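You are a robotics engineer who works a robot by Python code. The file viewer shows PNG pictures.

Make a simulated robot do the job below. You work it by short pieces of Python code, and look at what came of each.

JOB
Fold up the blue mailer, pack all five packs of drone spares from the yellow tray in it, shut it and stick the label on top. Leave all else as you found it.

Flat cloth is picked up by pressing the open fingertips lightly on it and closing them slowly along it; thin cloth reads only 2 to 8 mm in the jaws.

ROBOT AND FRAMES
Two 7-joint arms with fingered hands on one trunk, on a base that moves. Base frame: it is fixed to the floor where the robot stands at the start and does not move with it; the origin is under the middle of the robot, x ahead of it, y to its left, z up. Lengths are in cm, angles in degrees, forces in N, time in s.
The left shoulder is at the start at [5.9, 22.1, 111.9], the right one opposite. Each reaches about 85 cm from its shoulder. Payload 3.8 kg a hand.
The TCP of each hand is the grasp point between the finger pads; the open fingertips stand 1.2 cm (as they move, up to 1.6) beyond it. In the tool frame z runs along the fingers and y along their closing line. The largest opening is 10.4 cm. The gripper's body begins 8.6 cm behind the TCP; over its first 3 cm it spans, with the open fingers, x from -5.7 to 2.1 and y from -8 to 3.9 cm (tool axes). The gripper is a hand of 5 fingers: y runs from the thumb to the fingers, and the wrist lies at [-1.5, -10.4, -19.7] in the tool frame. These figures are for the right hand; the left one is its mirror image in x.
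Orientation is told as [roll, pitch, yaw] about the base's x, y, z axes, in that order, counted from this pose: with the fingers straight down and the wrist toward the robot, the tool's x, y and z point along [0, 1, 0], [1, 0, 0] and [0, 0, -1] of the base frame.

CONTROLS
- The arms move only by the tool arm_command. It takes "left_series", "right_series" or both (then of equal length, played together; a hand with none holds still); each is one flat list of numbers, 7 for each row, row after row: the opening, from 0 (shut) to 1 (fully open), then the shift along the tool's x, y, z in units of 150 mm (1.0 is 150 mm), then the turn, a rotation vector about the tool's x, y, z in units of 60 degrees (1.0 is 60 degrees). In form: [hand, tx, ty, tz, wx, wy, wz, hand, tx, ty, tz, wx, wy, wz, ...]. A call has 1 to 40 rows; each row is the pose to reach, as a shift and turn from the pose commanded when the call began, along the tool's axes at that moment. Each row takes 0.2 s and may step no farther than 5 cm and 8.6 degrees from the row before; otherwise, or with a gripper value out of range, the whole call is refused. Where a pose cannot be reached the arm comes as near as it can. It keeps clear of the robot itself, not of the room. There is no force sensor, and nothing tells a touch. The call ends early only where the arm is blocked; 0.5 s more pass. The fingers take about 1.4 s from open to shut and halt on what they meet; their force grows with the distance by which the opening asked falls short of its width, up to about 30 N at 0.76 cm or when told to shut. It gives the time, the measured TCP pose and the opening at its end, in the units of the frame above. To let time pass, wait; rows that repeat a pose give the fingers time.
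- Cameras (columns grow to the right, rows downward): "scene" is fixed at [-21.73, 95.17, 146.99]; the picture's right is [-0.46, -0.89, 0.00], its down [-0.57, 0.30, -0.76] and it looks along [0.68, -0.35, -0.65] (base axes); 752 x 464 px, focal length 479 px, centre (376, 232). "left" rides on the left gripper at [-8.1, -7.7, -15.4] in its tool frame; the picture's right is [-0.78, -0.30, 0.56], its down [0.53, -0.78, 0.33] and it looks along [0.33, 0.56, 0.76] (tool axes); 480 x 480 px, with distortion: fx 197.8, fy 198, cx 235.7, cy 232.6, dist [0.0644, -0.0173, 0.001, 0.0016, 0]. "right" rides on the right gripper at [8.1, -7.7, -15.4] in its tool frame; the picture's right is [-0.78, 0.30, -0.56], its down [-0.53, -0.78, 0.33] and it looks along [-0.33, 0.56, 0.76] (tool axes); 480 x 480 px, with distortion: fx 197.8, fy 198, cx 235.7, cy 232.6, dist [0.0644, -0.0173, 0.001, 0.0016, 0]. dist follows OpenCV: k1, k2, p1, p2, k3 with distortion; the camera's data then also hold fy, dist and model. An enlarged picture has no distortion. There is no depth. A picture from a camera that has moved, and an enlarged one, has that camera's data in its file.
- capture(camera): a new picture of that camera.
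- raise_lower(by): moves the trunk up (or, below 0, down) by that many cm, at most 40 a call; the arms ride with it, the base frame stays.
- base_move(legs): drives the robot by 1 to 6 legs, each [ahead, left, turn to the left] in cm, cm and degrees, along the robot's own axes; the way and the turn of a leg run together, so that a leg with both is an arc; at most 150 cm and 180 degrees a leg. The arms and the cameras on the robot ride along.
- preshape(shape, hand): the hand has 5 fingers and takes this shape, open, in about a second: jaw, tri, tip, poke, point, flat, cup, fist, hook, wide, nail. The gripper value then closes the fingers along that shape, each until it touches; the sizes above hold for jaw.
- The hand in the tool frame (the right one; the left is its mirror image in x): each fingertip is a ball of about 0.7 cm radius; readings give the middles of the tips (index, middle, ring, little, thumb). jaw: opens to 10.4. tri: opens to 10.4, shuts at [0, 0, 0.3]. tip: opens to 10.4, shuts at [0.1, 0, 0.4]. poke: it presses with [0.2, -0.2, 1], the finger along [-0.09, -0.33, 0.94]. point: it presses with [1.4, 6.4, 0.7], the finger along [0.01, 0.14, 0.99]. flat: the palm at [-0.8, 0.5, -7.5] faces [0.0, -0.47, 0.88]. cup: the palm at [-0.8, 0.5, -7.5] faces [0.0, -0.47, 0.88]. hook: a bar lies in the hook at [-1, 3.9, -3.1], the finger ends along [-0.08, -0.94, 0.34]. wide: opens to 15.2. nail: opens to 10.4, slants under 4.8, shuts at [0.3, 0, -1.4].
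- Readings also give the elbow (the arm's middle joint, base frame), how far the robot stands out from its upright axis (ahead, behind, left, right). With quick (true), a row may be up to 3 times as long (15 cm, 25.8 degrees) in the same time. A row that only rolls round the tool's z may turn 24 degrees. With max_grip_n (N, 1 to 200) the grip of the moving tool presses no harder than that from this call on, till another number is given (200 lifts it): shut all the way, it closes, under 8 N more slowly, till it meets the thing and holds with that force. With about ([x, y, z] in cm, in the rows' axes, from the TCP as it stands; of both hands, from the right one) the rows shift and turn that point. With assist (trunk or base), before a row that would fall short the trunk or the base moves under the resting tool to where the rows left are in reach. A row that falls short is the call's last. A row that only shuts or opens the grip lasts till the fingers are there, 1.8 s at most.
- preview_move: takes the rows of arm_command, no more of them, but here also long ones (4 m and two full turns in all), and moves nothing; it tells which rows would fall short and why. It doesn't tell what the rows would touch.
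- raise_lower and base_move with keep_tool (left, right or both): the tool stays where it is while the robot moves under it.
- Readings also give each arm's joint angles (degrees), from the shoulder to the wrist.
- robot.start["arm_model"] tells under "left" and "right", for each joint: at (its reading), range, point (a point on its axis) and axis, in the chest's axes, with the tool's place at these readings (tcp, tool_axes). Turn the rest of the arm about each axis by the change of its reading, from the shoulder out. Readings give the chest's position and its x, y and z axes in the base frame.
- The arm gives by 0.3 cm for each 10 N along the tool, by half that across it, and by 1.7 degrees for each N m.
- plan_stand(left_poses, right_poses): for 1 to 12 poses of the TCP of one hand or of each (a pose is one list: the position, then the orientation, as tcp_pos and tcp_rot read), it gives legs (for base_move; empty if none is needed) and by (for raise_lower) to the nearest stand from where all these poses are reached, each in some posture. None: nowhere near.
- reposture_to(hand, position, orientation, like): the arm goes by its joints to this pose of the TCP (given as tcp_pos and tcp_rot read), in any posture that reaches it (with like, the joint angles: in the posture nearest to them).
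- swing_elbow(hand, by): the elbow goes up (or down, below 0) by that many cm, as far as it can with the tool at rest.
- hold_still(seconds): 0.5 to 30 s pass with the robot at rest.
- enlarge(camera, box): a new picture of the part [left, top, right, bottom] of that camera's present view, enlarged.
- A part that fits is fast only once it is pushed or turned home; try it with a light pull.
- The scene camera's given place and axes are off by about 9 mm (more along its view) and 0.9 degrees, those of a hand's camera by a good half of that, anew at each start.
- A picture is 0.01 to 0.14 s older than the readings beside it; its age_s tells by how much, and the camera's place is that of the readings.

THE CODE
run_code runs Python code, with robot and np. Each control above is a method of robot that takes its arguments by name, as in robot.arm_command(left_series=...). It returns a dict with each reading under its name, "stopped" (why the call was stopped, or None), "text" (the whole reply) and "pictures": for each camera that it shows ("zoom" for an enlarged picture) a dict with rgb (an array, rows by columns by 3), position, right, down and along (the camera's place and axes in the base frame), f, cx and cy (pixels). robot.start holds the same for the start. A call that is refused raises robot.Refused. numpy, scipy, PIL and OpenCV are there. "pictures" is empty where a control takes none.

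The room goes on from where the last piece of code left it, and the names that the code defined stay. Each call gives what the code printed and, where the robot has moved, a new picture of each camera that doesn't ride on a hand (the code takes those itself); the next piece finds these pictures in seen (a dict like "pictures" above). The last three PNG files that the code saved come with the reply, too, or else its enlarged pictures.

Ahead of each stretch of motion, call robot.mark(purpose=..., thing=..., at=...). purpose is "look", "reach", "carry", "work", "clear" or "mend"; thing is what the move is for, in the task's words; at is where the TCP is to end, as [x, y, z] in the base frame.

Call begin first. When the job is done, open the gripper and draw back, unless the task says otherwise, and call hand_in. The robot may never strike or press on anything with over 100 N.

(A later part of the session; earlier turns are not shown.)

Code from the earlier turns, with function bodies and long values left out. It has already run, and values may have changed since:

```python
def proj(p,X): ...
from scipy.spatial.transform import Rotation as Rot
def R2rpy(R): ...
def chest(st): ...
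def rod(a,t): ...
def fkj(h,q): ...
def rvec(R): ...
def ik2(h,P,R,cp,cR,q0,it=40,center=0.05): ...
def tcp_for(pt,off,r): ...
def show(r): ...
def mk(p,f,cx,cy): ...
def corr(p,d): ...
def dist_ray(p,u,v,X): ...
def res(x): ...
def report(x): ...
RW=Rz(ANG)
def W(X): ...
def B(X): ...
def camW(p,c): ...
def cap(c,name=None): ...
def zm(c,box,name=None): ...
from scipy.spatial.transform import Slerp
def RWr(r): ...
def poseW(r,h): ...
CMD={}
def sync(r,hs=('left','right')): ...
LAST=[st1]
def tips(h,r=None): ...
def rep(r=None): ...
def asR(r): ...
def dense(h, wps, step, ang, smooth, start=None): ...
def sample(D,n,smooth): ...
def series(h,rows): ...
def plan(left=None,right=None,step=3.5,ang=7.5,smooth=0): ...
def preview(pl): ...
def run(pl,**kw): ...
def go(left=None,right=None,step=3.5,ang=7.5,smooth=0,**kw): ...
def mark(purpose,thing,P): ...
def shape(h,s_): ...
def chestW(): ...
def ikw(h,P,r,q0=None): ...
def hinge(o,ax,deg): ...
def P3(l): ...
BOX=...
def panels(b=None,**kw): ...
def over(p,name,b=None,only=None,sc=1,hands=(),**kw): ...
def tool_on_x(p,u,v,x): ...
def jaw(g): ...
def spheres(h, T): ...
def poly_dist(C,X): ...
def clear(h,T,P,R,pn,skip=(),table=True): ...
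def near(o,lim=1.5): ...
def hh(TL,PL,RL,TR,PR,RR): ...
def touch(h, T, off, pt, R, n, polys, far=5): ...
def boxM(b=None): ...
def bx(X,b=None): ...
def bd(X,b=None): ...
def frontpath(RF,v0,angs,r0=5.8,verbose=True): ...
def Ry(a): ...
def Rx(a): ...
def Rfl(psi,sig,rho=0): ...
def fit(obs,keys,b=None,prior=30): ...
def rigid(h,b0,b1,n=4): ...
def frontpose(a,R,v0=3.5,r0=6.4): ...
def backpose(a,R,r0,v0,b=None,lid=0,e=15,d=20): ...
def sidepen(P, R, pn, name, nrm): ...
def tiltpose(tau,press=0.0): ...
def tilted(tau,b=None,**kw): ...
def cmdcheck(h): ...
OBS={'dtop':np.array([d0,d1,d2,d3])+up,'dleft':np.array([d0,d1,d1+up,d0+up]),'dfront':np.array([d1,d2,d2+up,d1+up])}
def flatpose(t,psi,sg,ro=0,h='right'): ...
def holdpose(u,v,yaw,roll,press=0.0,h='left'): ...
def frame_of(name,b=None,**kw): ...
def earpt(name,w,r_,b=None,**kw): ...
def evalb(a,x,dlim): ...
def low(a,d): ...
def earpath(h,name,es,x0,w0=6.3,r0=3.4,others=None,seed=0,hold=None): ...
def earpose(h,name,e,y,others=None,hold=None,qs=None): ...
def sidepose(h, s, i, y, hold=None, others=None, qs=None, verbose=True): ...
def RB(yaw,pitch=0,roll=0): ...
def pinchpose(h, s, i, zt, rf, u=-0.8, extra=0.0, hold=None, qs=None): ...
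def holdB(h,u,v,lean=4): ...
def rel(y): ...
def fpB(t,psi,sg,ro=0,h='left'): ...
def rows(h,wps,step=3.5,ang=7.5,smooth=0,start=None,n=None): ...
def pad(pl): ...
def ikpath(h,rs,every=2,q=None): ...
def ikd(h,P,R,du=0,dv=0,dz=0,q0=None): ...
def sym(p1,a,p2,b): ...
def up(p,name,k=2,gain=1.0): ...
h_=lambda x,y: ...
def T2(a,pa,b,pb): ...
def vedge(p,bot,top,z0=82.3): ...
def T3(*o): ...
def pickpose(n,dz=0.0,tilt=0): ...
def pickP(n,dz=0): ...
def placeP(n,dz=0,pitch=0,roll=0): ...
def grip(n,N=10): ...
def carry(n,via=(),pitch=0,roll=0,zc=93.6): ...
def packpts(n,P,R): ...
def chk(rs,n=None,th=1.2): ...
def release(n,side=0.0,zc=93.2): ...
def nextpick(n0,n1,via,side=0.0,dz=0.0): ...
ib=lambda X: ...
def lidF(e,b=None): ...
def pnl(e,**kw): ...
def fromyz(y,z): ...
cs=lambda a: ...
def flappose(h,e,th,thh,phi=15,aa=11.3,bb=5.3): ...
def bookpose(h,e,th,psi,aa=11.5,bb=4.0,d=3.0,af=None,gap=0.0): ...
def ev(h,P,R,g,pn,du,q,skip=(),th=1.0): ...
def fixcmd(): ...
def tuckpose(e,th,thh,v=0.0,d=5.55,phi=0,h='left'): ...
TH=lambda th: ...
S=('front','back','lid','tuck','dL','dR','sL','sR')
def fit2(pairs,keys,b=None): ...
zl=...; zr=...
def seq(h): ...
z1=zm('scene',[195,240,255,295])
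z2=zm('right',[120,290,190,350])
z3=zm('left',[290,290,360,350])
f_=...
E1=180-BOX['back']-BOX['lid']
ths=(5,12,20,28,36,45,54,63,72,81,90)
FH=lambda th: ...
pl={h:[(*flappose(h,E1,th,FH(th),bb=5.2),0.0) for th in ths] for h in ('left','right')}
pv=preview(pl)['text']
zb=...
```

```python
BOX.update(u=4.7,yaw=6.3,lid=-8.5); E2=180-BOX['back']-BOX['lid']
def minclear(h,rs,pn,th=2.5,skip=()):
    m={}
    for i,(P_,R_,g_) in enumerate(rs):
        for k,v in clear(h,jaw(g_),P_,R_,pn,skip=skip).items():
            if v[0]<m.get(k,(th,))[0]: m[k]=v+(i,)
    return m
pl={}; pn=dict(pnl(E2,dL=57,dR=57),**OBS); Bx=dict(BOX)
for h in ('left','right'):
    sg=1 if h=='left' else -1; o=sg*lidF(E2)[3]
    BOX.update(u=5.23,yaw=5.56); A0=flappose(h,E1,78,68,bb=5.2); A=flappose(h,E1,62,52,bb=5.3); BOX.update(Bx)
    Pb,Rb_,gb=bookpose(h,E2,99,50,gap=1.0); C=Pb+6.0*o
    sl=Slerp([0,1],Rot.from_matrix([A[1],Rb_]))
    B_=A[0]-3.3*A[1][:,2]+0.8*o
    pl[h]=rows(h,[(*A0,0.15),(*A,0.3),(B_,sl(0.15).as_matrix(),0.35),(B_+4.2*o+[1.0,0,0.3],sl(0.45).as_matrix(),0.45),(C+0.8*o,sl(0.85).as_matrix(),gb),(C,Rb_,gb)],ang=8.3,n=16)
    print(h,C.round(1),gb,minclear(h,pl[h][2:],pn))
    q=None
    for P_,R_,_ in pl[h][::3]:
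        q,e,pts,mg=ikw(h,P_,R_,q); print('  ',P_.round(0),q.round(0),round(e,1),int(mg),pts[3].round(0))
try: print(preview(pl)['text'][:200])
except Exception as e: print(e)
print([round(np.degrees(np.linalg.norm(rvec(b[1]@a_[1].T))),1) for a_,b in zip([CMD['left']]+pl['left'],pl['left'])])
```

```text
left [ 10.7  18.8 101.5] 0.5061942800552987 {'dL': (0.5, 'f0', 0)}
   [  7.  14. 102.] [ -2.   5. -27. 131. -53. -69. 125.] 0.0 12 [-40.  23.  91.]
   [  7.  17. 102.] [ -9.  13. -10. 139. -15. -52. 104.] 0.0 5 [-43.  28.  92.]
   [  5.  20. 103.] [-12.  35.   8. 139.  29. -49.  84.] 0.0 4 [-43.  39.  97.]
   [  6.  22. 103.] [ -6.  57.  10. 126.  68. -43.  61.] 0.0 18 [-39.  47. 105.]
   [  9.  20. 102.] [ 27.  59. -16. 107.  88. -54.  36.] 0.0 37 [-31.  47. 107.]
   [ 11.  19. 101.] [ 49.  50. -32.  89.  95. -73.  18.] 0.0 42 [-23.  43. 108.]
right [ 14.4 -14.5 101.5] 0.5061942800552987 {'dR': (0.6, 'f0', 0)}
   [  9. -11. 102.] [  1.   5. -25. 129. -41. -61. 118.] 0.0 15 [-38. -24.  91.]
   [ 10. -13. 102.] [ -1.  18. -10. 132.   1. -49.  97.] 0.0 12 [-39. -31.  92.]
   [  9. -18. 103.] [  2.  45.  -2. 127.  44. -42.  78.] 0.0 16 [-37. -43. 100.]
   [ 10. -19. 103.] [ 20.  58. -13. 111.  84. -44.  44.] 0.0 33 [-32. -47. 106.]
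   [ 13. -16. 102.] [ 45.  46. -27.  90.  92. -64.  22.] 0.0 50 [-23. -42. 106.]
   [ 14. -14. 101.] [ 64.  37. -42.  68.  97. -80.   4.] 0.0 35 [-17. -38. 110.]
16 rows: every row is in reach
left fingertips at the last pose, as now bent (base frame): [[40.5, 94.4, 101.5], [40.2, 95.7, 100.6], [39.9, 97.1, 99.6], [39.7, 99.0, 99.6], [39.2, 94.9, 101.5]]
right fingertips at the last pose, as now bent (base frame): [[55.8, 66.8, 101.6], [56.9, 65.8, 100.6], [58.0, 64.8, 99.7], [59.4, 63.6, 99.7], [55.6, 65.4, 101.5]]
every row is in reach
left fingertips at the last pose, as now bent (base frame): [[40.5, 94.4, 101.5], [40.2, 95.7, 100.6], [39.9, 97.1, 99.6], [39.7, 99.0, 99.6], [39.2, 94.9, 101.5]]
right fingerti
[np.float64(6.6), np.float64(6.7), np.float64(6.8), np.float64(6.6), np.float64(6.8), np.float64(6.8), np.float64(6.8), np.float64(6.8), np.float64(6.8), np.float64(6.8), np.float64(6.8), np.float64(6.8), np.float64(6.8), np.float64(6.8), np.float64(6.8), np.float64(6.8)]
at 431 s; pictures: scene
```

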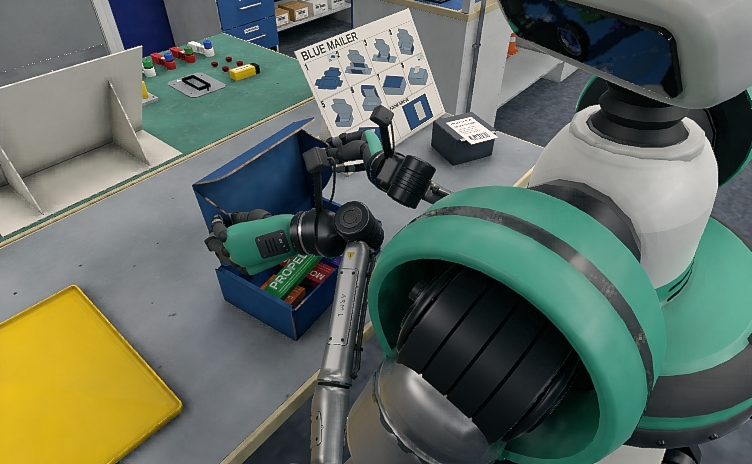

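```python
mark('reach','lid of the mailer',pl['right'][-1][0]); r=run(pl); rep(r); BOX.update(dL=57,dR=57)
zb=zm('scene',[130,60,430,380]); over(zb,'z_b.png',only=S,sc=2); zl=zm('left',[160,160,480,480]); over(zl,'z_a.png',only=S,sc=2); zr=zm('right',[0,160,320,480]); over(zr,'z_c.png',only=S,sc=2)
```

```text
left [ 10.64  18.84 101.35] [-42.3   7.8 -19.2] err [-0.1   0.05 -0.12] 0.3 w 5.2 jaw q [-65 120  56  89 146 -43  -3] elb [-23.  46. 125.]
right [ 14.36 -14.36 101.65] [42.1  7.6 32. ] err [-0.05  0.12  0.18] 0.4 w 5.16 jaw q [ 66  38 -46  68 101 -78   3] elb [-17. -39. 111.]
t 435.5 stopped None
at 435 s; pictures: scene, z_b.png, z_a.png, z_c.png
```

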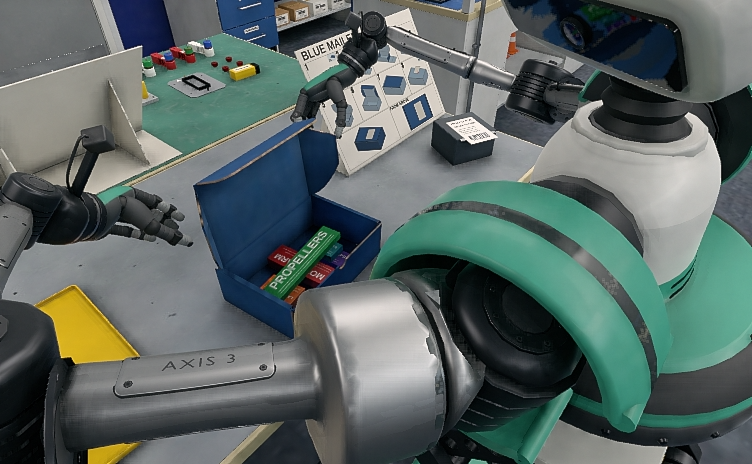

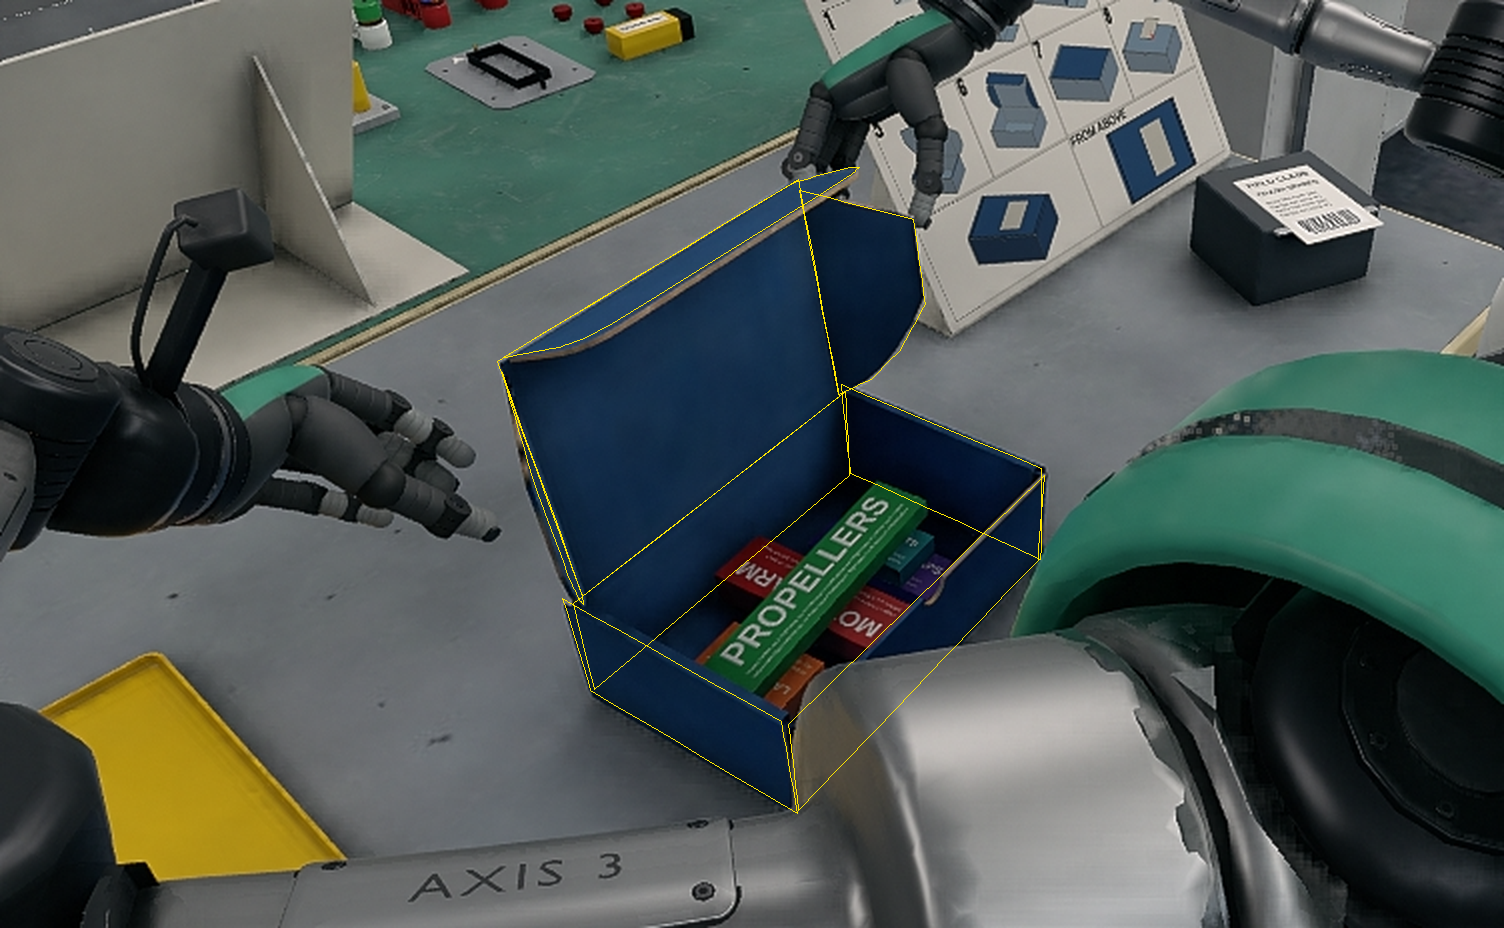

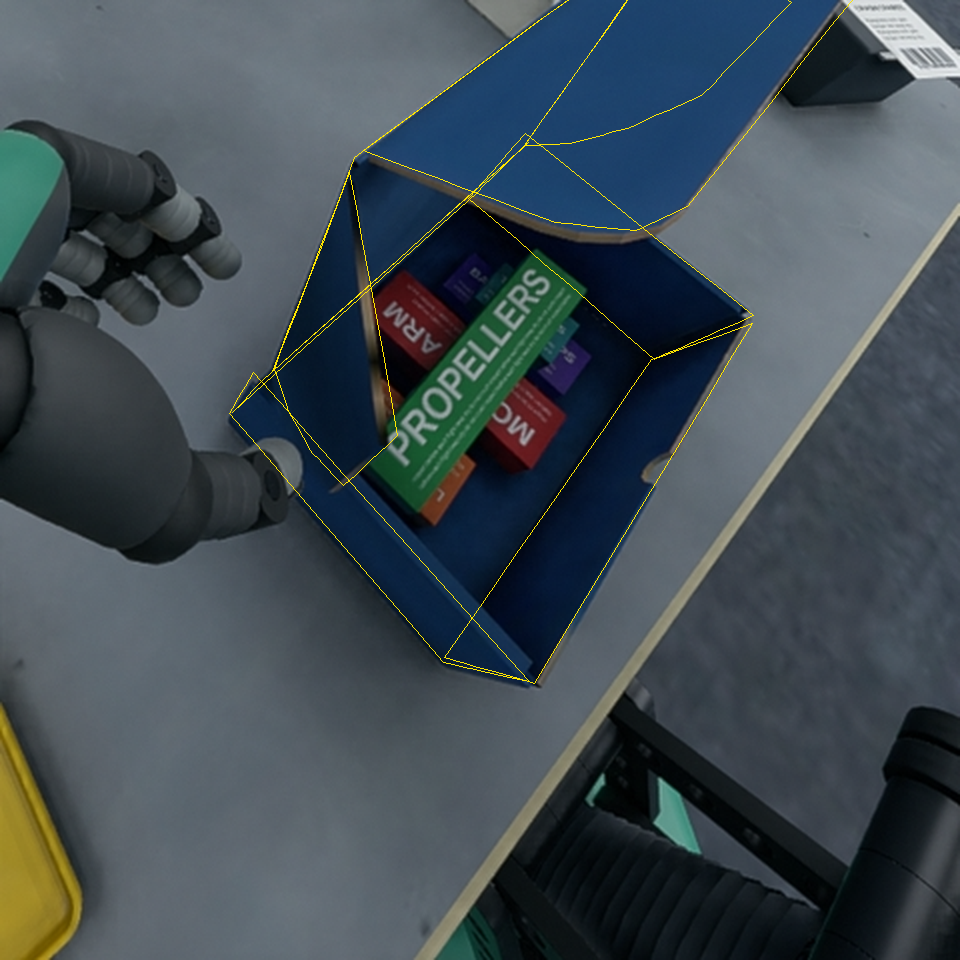

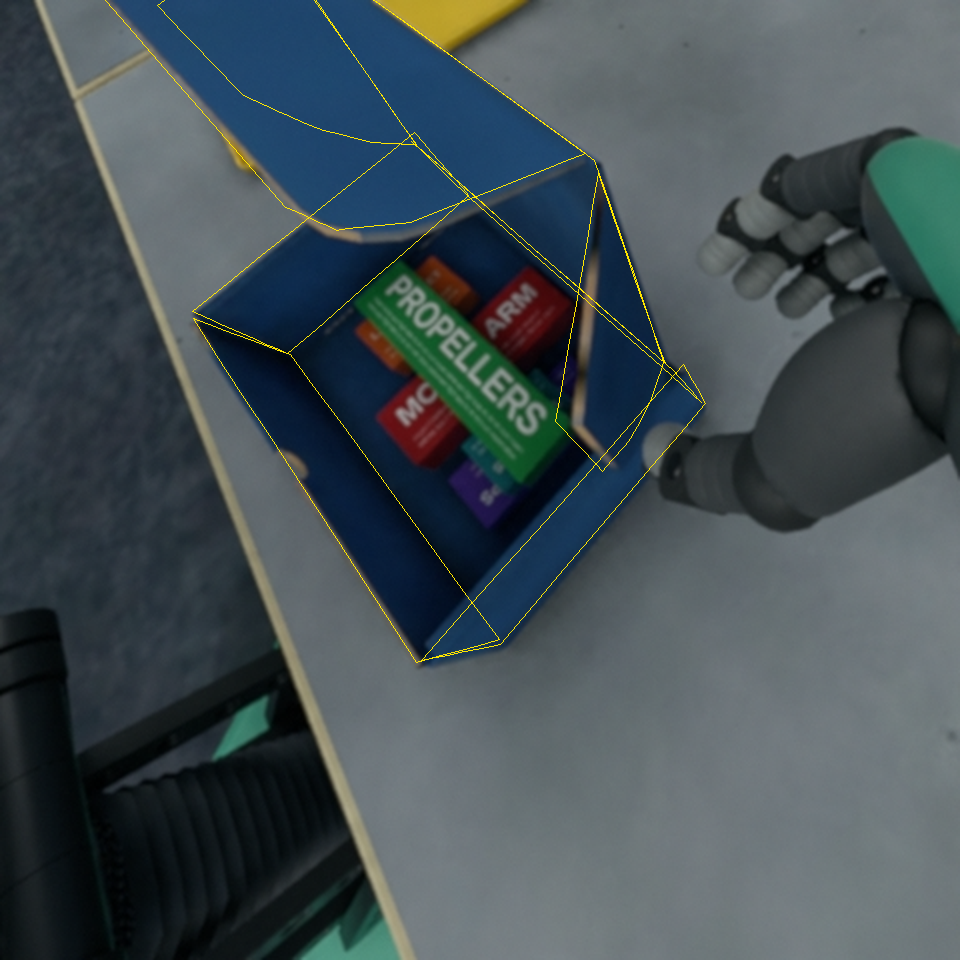

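```python
f_=fit2([(zb,[('front',1,1043,475),('base',3,797,812),('base',2,592,692),('base',0,1040,559),('lid',2,498,361),('lid',1,799,180),('dR',4,915,216),('tuck',3,857,174)]),
 (zr,[('front',2,193,319),('front',1,417,663),('lid',1,599,162),('dR',4,577,425)]),(zl,[('lid',2,355,159),('dL',4,382,432),('front',1,750,323),('front',2,538,686)])],['u','v','yaw','front','lid','tuck','dL','dR'])
BOX.update(f_); E2=180-BOX['back']-BOX['lid']; print(E2)
PSI=lambda e:np.interp(e,[28,95],[32,50])
def lower(h,e0,e1,n):
    return [bookpose(h,e,99,PSI(e)) for e in np.linspace(e0,e1,n+1)[1:]]
pin={};plo={}
for h in ('left','right'):
    sg=1 if h=='left' else -1; o=sg*lidF(E2)[3]; P1_,R1_,g1=bookpose(h,E2,99,50,gap=0.9); P2_,R2_,g2=bookpose(h,E2,99,50,gap=0.15)
    pin[h]=rows(h,[(P1_+3.2*o,R1_,g1,1.5),(P1_+0.8*o,R1_,g1,0.9),(P2_,R2_,g2,0.6)],n=7); plo[h]=lower(h,E2,28,13)
    print(h,preview({h:pin[h]+plo[h]})['text'][:260])
    q=None
    for P_,R_,_ in (pin[h]+plo[h])[1::3]:
        q,e,pts,mg=ikw(h,P_,R_,q); print('  ',P_.round(0),q.round(0),round(e,1),int(mg),pts[3].round(0))
```

```text
{'u': 4.71, 'v': 1.24, 'yaw': 6.28, 'front': 87.03, 'lid': -8.36, 'tuck': 68.89, 'dL': 53.09, 'dR': 52.06} res [0.1  0.03 0.11 0.03 0.02 0.05 0.02 0.36 0.03 0.01 0.12 0.02 0.07 0.12 0.14 0.16]
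95.06
20 rows: left hand would fall short: row 15, 16, 17, 18, 19, 20 (row 15: joint 1, 5 at its end (1 is at the shoulder); short by 1.1 cm and 5.0 degrees; another posture of the arm reaches the last pose; with assist the robot looks for a place from which the rows are in reach)
left fingertips at the last pose, as now bent (base frame): [[35.6, 83.1, 96.3], [36.4, 84.5, 95.9], [37.1, 86.0, 95.9], [37.3, 87.9, 96.4], [31.4, 85.1, 91.4]]
left left hand would fall short: row 15, 16, 17, 18, 19, 20 (row 15: joint 1, 5 at its end (1 is at the shoulder); short by 1.1 cm and 5.0 degrees; another posture of the arm reaches the last pose; with assist the robot looks for a place from which the rows are in 
   [ 11.  16. 101.] [-64. 124.  53.  90. 148. -40.  -2.] 0.0 2 [-21.  45. 126.]
   [ 11.  14. 101.] [-65. 127.  54.  90. 147. -38.   1.] 0.0 1 [-20.  44. 126.]
   [ 10.  13. 101.] [-65. 125.  54.  94. 147. -35.  -4.] 0.0 1 [-21.  44. 126.]
   [  7.  12. 101.] [-63. 116.  51. 109. 145. -20. -15.] 0.0 2 [-25.  47. 125.]
   [ 4. 12. 99.] [-65. 107.  53. 118. 162.  -9. -49.] 4.4 1 [-28.  49. 123.]
   [ 2. 12. 97.] [-65.  94.  69. 132. 163.  -2. -82.] 24.8 1 [-34.  51. 122.]
   [ 1. 12. 94.] [ -8.  43.  -6. 118. 112. -33. -61.] 0.0 25 [-41.  42.  99.]
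20 rows: every row is in reach
right fingertips at the last pose, as now bent (base frame): [[43.8, 68.4, 96.4], [45.4, 68.4, 96.0], [47.1, 68.0, 95.9], [48.7, 67.3, 96.6], [43.3, 63.8, 91.5]]
right every row is in reach
right fingertips at the last pose, as now bent (base frame): [[43.8, 68.4, 96.4], [45.4, 68.4, 96.0], [47.1, 68.0, 95.9], [48.7, 67.3, 96.6], [43.3, 63.8, 91.5]]
   [ 14. -12. 101.] [ 65.  36. -47.  70.  99. -76.   6.] 0.0 38 [-16. -38. 110.]
   [ 14. -10. 101.] [ 65.  35. -47.  72.  97. -75.   9.] 0.0 40 [-16. -37. 110.]
   [ 12.  -9. 101.] [ 62.  36. -45.  77.  98. -73.   5.] 0.0 41 [-17. -38. 109.]
   [  9.  -9. 101.] [ 47.  43. -36.  94.  96. -63.  -1.] 0.0 50 [-22. -41. 106.]
   [ 7. -9. 99.] [ 30.  44. -24. 103.  96. -55. -15.] 0.0 40 [-27. -41. 102.]
   [  4. -10.  97.] [ 14.  36. -12. 107.  98. -55. -35.] 0.0 36 [-32. -39.  98.]
   [  3. -10.  94.] [  6.  25.  -3. 105. 101. -61. -59.] 0.0 38 [-36. -34.  94.]
at 435 s; pictures: scene
```

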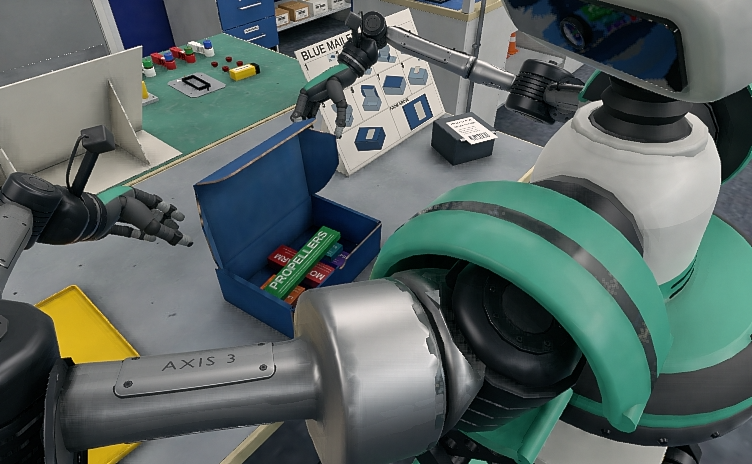

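```python
qa=np.array(LAST[0]['left_joint angles'],float); Pt,Rt,_=CMD['left']; o=lidF(E2)[3]
Pt2=Pt+1.5*o
qb,e,pts,mg=ikw('left',Pt2,Rt,[49,50,-32,89,95,-73,18]); print(qb.round(0),e)
c,Rc=chestW(); pn=dict(panels(),**OBS)
for t in np.linspace(0,1,11):
    p_,r_,pts,J=fkj('left',qa+(qb-qa)*t); P_=Rc@p_+c; R_=Rc@r_; pts=pts@Rc.T+c
    print(round(t,1),P_.round(1),R2rpy(R_).round(0),near(clear('left',jaw(0.5),P_,R_,pn),8),'elb',pts[3].round(0),'wr',pts[5].round(0))
```

```text
[ 49.  52. -32.  88.  97. -72.  15.] 3.2353110482914253e-13
0.0 [ 10.6  18.9 101.5] [-42.   8. -19.] {'lid': (2.7, 'f0'), 'tuck': (5.1, 'f0'), 'dL': (1.8, 'th')} elb [-23.  46. 125.] wr [  7.  35. 116.]
0.1 [ 10.7  27.  103.4] [-37.   7. -12.] {} elb [-26.  48. 126.] wr [  5.  42. 119.]
0.2 [  9.6  33.8 104.6] [-35.   7.  -6.] {} elb [-30.  49. 126.] wr [  2.  47. 121.]
0.3 [  7.9  38.9 104.8] [-34.   7.  -1.] {} elb [-33.  50. 125.] wr [ -0.  51. 121.]
0.4 [  6.2  41.9 103.9] [-36.   7.   3.] {} elb [-35.  51. 122.] wr [ -3.  54. 120.]
0.5 [  5.2  42.6 102.2] [-39.   8.   4.] {} elb [-37.  51. 119.] wr [ -4.  55. 118.]
0.6 [  5.2  41.1 100.5] [-42.   9.   3.] {} elb [-36.  51. 116.] wr [ -4.  55. 116.]
0.7 [ 6.1 37.6 99.1] [-44.  10.  -1.] {} elb [-35.  50. 112.] wr [ -2.  53. 114.]
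0.8 [ 7.6 32.7 98.8] [-46.  10.  -6.] {} elb [-32.  48. 110.] wr [  1.  49. 113.]
0.9 [ 9.2 26.7 99.6] [-45.   9. -12.] {} elb [-28.  46. 109.] wr [  4.  43. 114.]
1.0 [ 10.6  20.3 101.5] [-42.   8. -19.] {'lid': (4.0, 'f0'), 'tuck': (6.2, 'f0'), 'dL': (3.1, 'th')} elb [-24.  44. 109.] wr [  7.  37. 116.]
(**given)
at 435 s; pictures: none, as the robot has not moved
```

```python
robot.mark(purpose='mend',thing='lid of the mailer',at=[round(float(x),1) for x in B(Pt2)])
try:
    r=robot.reposture_to(hand='left',position=[float(x) for x in B(Pt2)],orientation=[float(x) for x in R2rpy(RW@Rt)],like=[float(x) for x in qb]); LAST[0]=r
    print(r['text'].split('t: ')[0]); sync(r,('left',)); rep(r); print(cmdcheck('left'),cmdcheck('right'))
except robot.Refused as e: print('refused',e)
```

```text
left [ 10.51  20.27 101.43] [-42.    8.  -19.4] err [0. 0. 0.] 0.0 w 5.2 jaw q [ 48  52 -32  88  96 -73  15] elb [-24.  44. 109.]
right [ 14.34 -14.36 101.68] [42.1  7.6 32. ] err [-0.08  0.11  0.21] 0.4 w 5.16 jaw q [ 66  38 -47  68 101 -77   3] elb [-17. -39. 111.]
t 440.2 stopped None
(array([0.07, 0.01, 0.02]), np.float64(0.11203030322126892)) (array([-0.02,  0.06,  0.13]), np.float64(0.10755926359300644))
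at 440 s; pictures: scene
```

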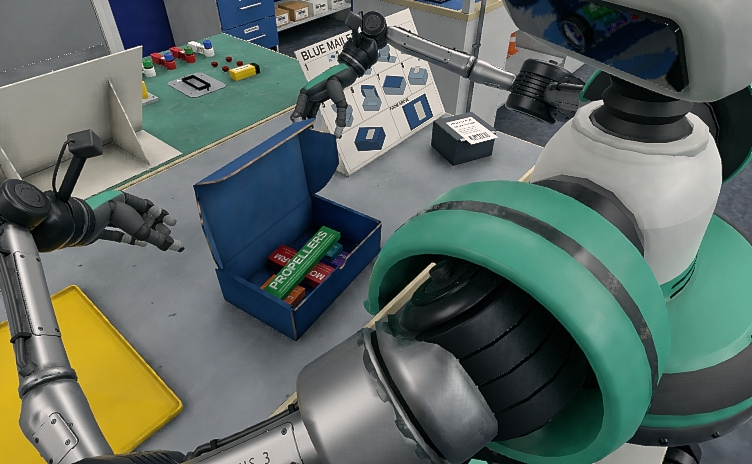

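```python
pl={}
for h in ('left','right'):
    sg=1 if h=='left' else -1; o=sg*lidF(E2)[3]; P1_,R1_,g1=bookpose(h,E2,99,50,gap=0.9); P2_,R2_,g2=bookpose(h,E2-1.5,99,50,gap=0.4)
    a1=rows(h,[(P1_+4.0*o,R1_,g1)],n=2); pl[h]=a1+rows(h,[(P1_+0.9*o,R1_,g1,0.9),(P2_,R2_,g2,0.6)],n=5,start=a1[-1])+lower(h,E2-1.5,74,4)
pv=preview(pl)['text']; print(pv[:100])
if 'every row' in pv:
    mark('work','lid of the mailer',pl['right'][-1][0]); r=run(pl,max_grip_n=30); rep(r); print(r['left_fingertips'],r['right_fingertips'])
    K=dict(dL=97,dR=97,lid=180-74-BOX['back'])
    zb=zm('scene',[130,60,430,380]); over(zb,'z_b.png',only=S,sc=2,**K); zl=zm('left',[160,160,480,480]); over(zl,'z_a.png',only=S,sc=2,**K); zr=zm('right',[0,160,320,480]); over(zr,'z_c.png',only=S,sc=2,**K)
```

```text
11 rows: every row is in reach
left fingertips at the last pose, as now bent (base frame): [[42.2, 86.8, 101.2], [42.4, 88.1, 100.2], [42.6, 89.6, 99.6], [42.8, 91.6, 99.6], [35.6, 87.5, 99.8]]
right fingertips at the last pose, as now bent (base frame): [[50.3, 72.0, 101.3], [51.6, 71.5, 100.3], [53.0, 70.8, 99.6], [54.7, 70.1, 99.7], [47.4, 66.1, 99.9]]
every row is in reach
left fingertips at the last pose, as now bent (base frame): [[42.2, 86.8, 101.
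left [  6.98  12.32 100.8 ] [-37.5  -9.8 -24. ] err [0.16 0.06 0.23] 0.1 w 4.63 jaw q [ 35  55 -30 109  91 -52  13] elb [-27.  45. 107.]
right [  9.38  -9.09 100.63] [37.6 -9.8 36.8] err [ 0.22 -0.04  0.06] 0.2 w 4.37 jaw q [ 49  45 -40  94 100 -60  -2] elb [-22. -42. 107.]
t 443.0 stopped None
[[-0.65, 2.88, 0.38], [1.1, 2.89, 0.43], [2.72, 2.87, 0.01], [4.17, 3.25, -1.19], [-0.08, -3.27, 0.29]] [[0.56, 2.89, 0.4], [-1.18, 2.92, 0.37], [-2.78, 2.9, -0.05], [-4.27, 3.09, -1.14], [-0.1, -3.22, 0.31]]
at 444 s; pictures: scene, z_b.png, z_a.png, z_c.png
```

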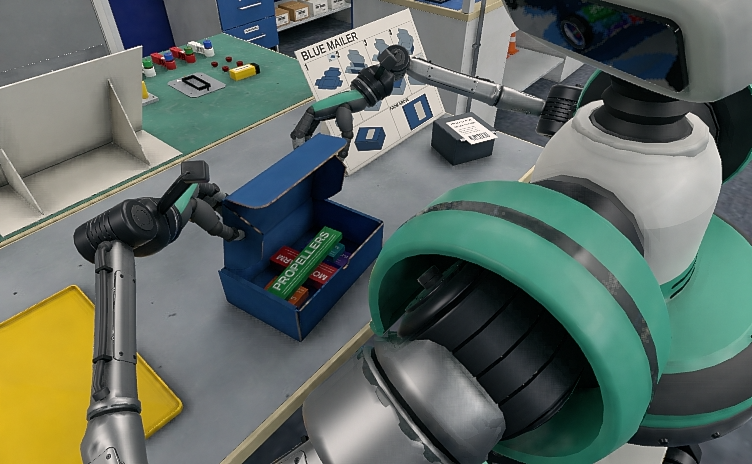

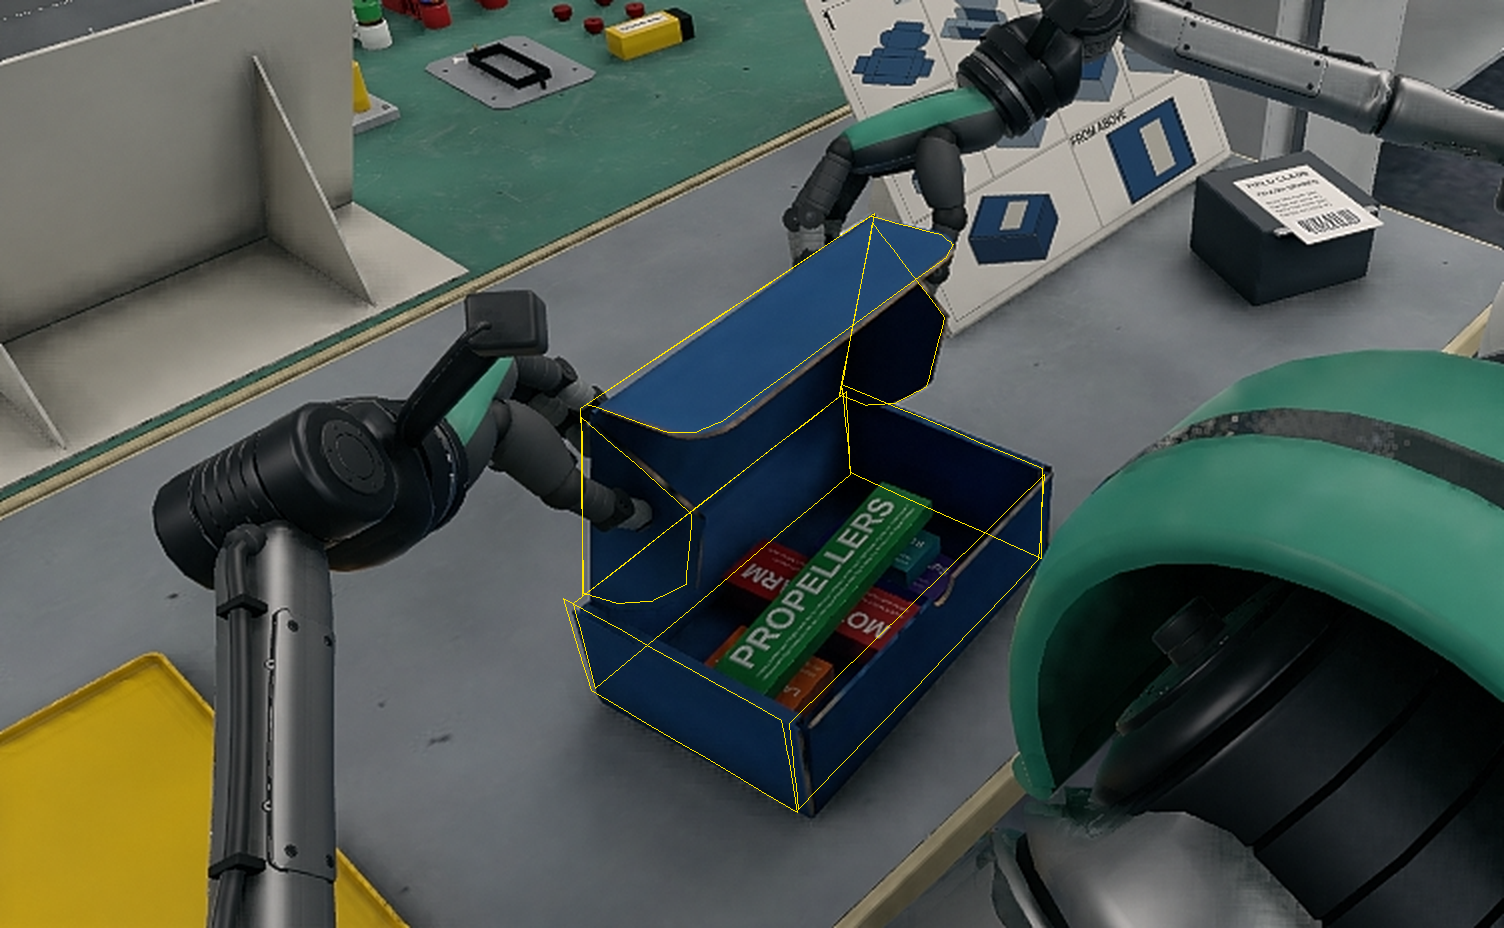

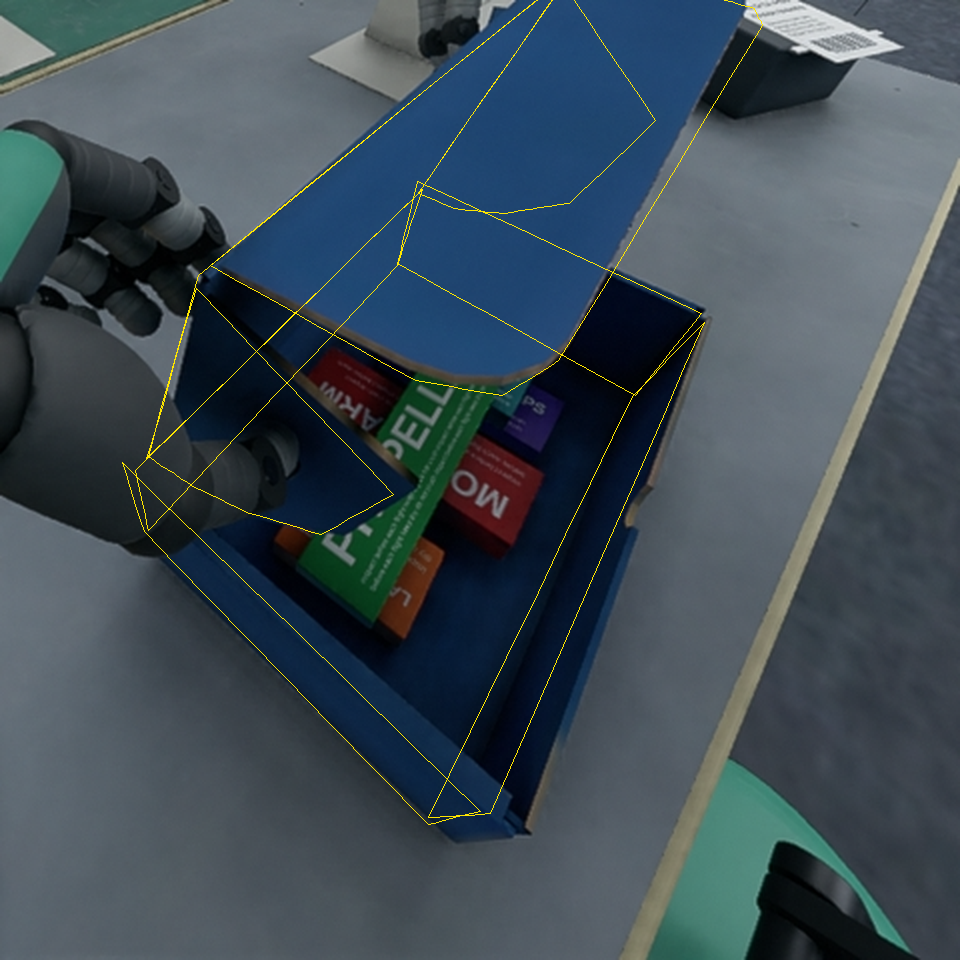

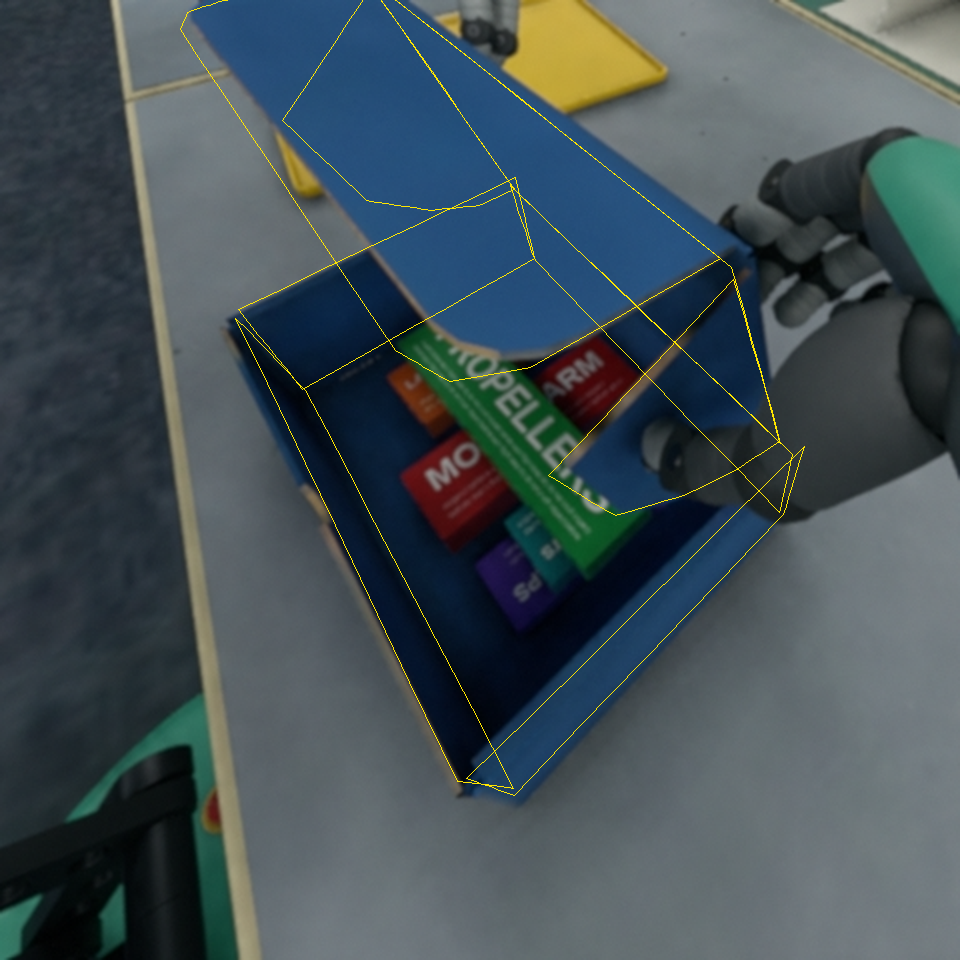

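```python
f_=fit2([(zb,[('front',1,1052,474),('base',3,812,817),('lid',2,590,412),('lid',1,876,214),('dR',4,946,316),('dL',4,703,516)]),
 (zr,[('front',2,222,327),('front',1,462,795),('lid',1,752,253),('dR',4,549,472)]),(zl,[('lid',2,200,279),('dL',4,412,482),('front',1,708,316),('front',2,528,834)])],['u','v','yaw','front','lid','dL','dR'],dict(BOX,**K))
BOX.update(f_); E3=180-BOX['back']-BOX['lid']; print(E3)
pl={}
for h in ('left','right'):
    es=np.linspace(E3,30,11)[1:]; pl[h]=[bookpose(h,e,98,PSI(e),aa=np.interp(e,[30,E3],[11.2,11.6])) for e in es]
    print(h,(pl[h][0][0]-CMD[h][0]).round(2),near(clear(h,jaw(pl[h][-1][2]),*pl[h][-1][:2],dict(pnl(30),**OBS)),1.5))
pv=preview(pl)['text']; print(pv[:100])
if 'every row' in pv:
    mark('work','lid of the mailer',pl['right'][-1][0]); r=run(pl); rep(r)
    K=dict(dL=97,dR=97,lid=180-31-BOX['back'])
    zb=zm('scene',[180,160,420,380]); over(zb,'z_b.png',only=S,sc=2,**K); zl=zm('left',[160,160,480,480]); over(zl,'z_a.png',only=S,sc=2,**K); zr=zm('right',[0,160,320,480]); over(zr,'z_c.png',only=S,sc=2,**K)
```

```text
{'u': 4.31, 'v': 1.08, 'yaw': 7.79, 'front': 86.5, 'lid': 11.54, 'dL': 98.27, 'dR': 97.95} res [0.18 0.21 0.2  0.27 0.19 0.25 0.19 0.12 0.41 0.08 0.28 0.28 0.21 0.23]
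75.16
left [-1.32 -0.16 -0.23] {'lid': (-0.0, 'f0'), 'eFL': (1.4, 'th'), 'dL': (0.1, 'th'), 'sL': (1.0, 'th'), 'iL': (0.9, 'th')}
right [-0.75 -0.16 -0.23] {'lid': (-0.0, 'f0'), 'eFR': (1.4, 'th'), 'dR': (0.0, 'th'), 'sR': (1.0, 'th'), 'iR': (0.9, 'th')}
10 rows: every row is in reach
left fingertips at the last pose, as now bent (base frame): [[35.3, 83.0, 96.2], [36.1, 84.4, 95.8], [36.6, 86.0, 95.7], [36.9, 87.8, 96.4], [31.5, 84.6, 92.1]]
right fingertips at the last pose, as now bent (base frame): [[44.0, 68.1, 96.2], [45.7, 68.1, 95.9], [47.4, 67.9, 95.8], [49.1, 67.2, 96.4], [43.5, 63.8, 92.0]]
every row is in reach
left fingertips at the last pose, as now bent (base frame): [[35.3, 83.0, 96.2
left [ 0.37 11.55 94.42] [-18.6 -43.9 -38.2] err [-0.01  0.17  0.16] 0.2 w 4.46 jaw q [ -9  47  -8 121 111 -28 -56] elb [-41.  43. 101.]
right [ 3.29 -9.7  94.55] [ 18.4 -44.   54. ] err [-0.01  0.2   0.29] 0.2 w 4.21 jaw q [ 13  44 -20 104 120 -46 -63] elb [-33. -42. 100.]
t 446.4 stopped None
at 446 s; pictures: scene, z_b.png, z_a.png, z_c.png
```

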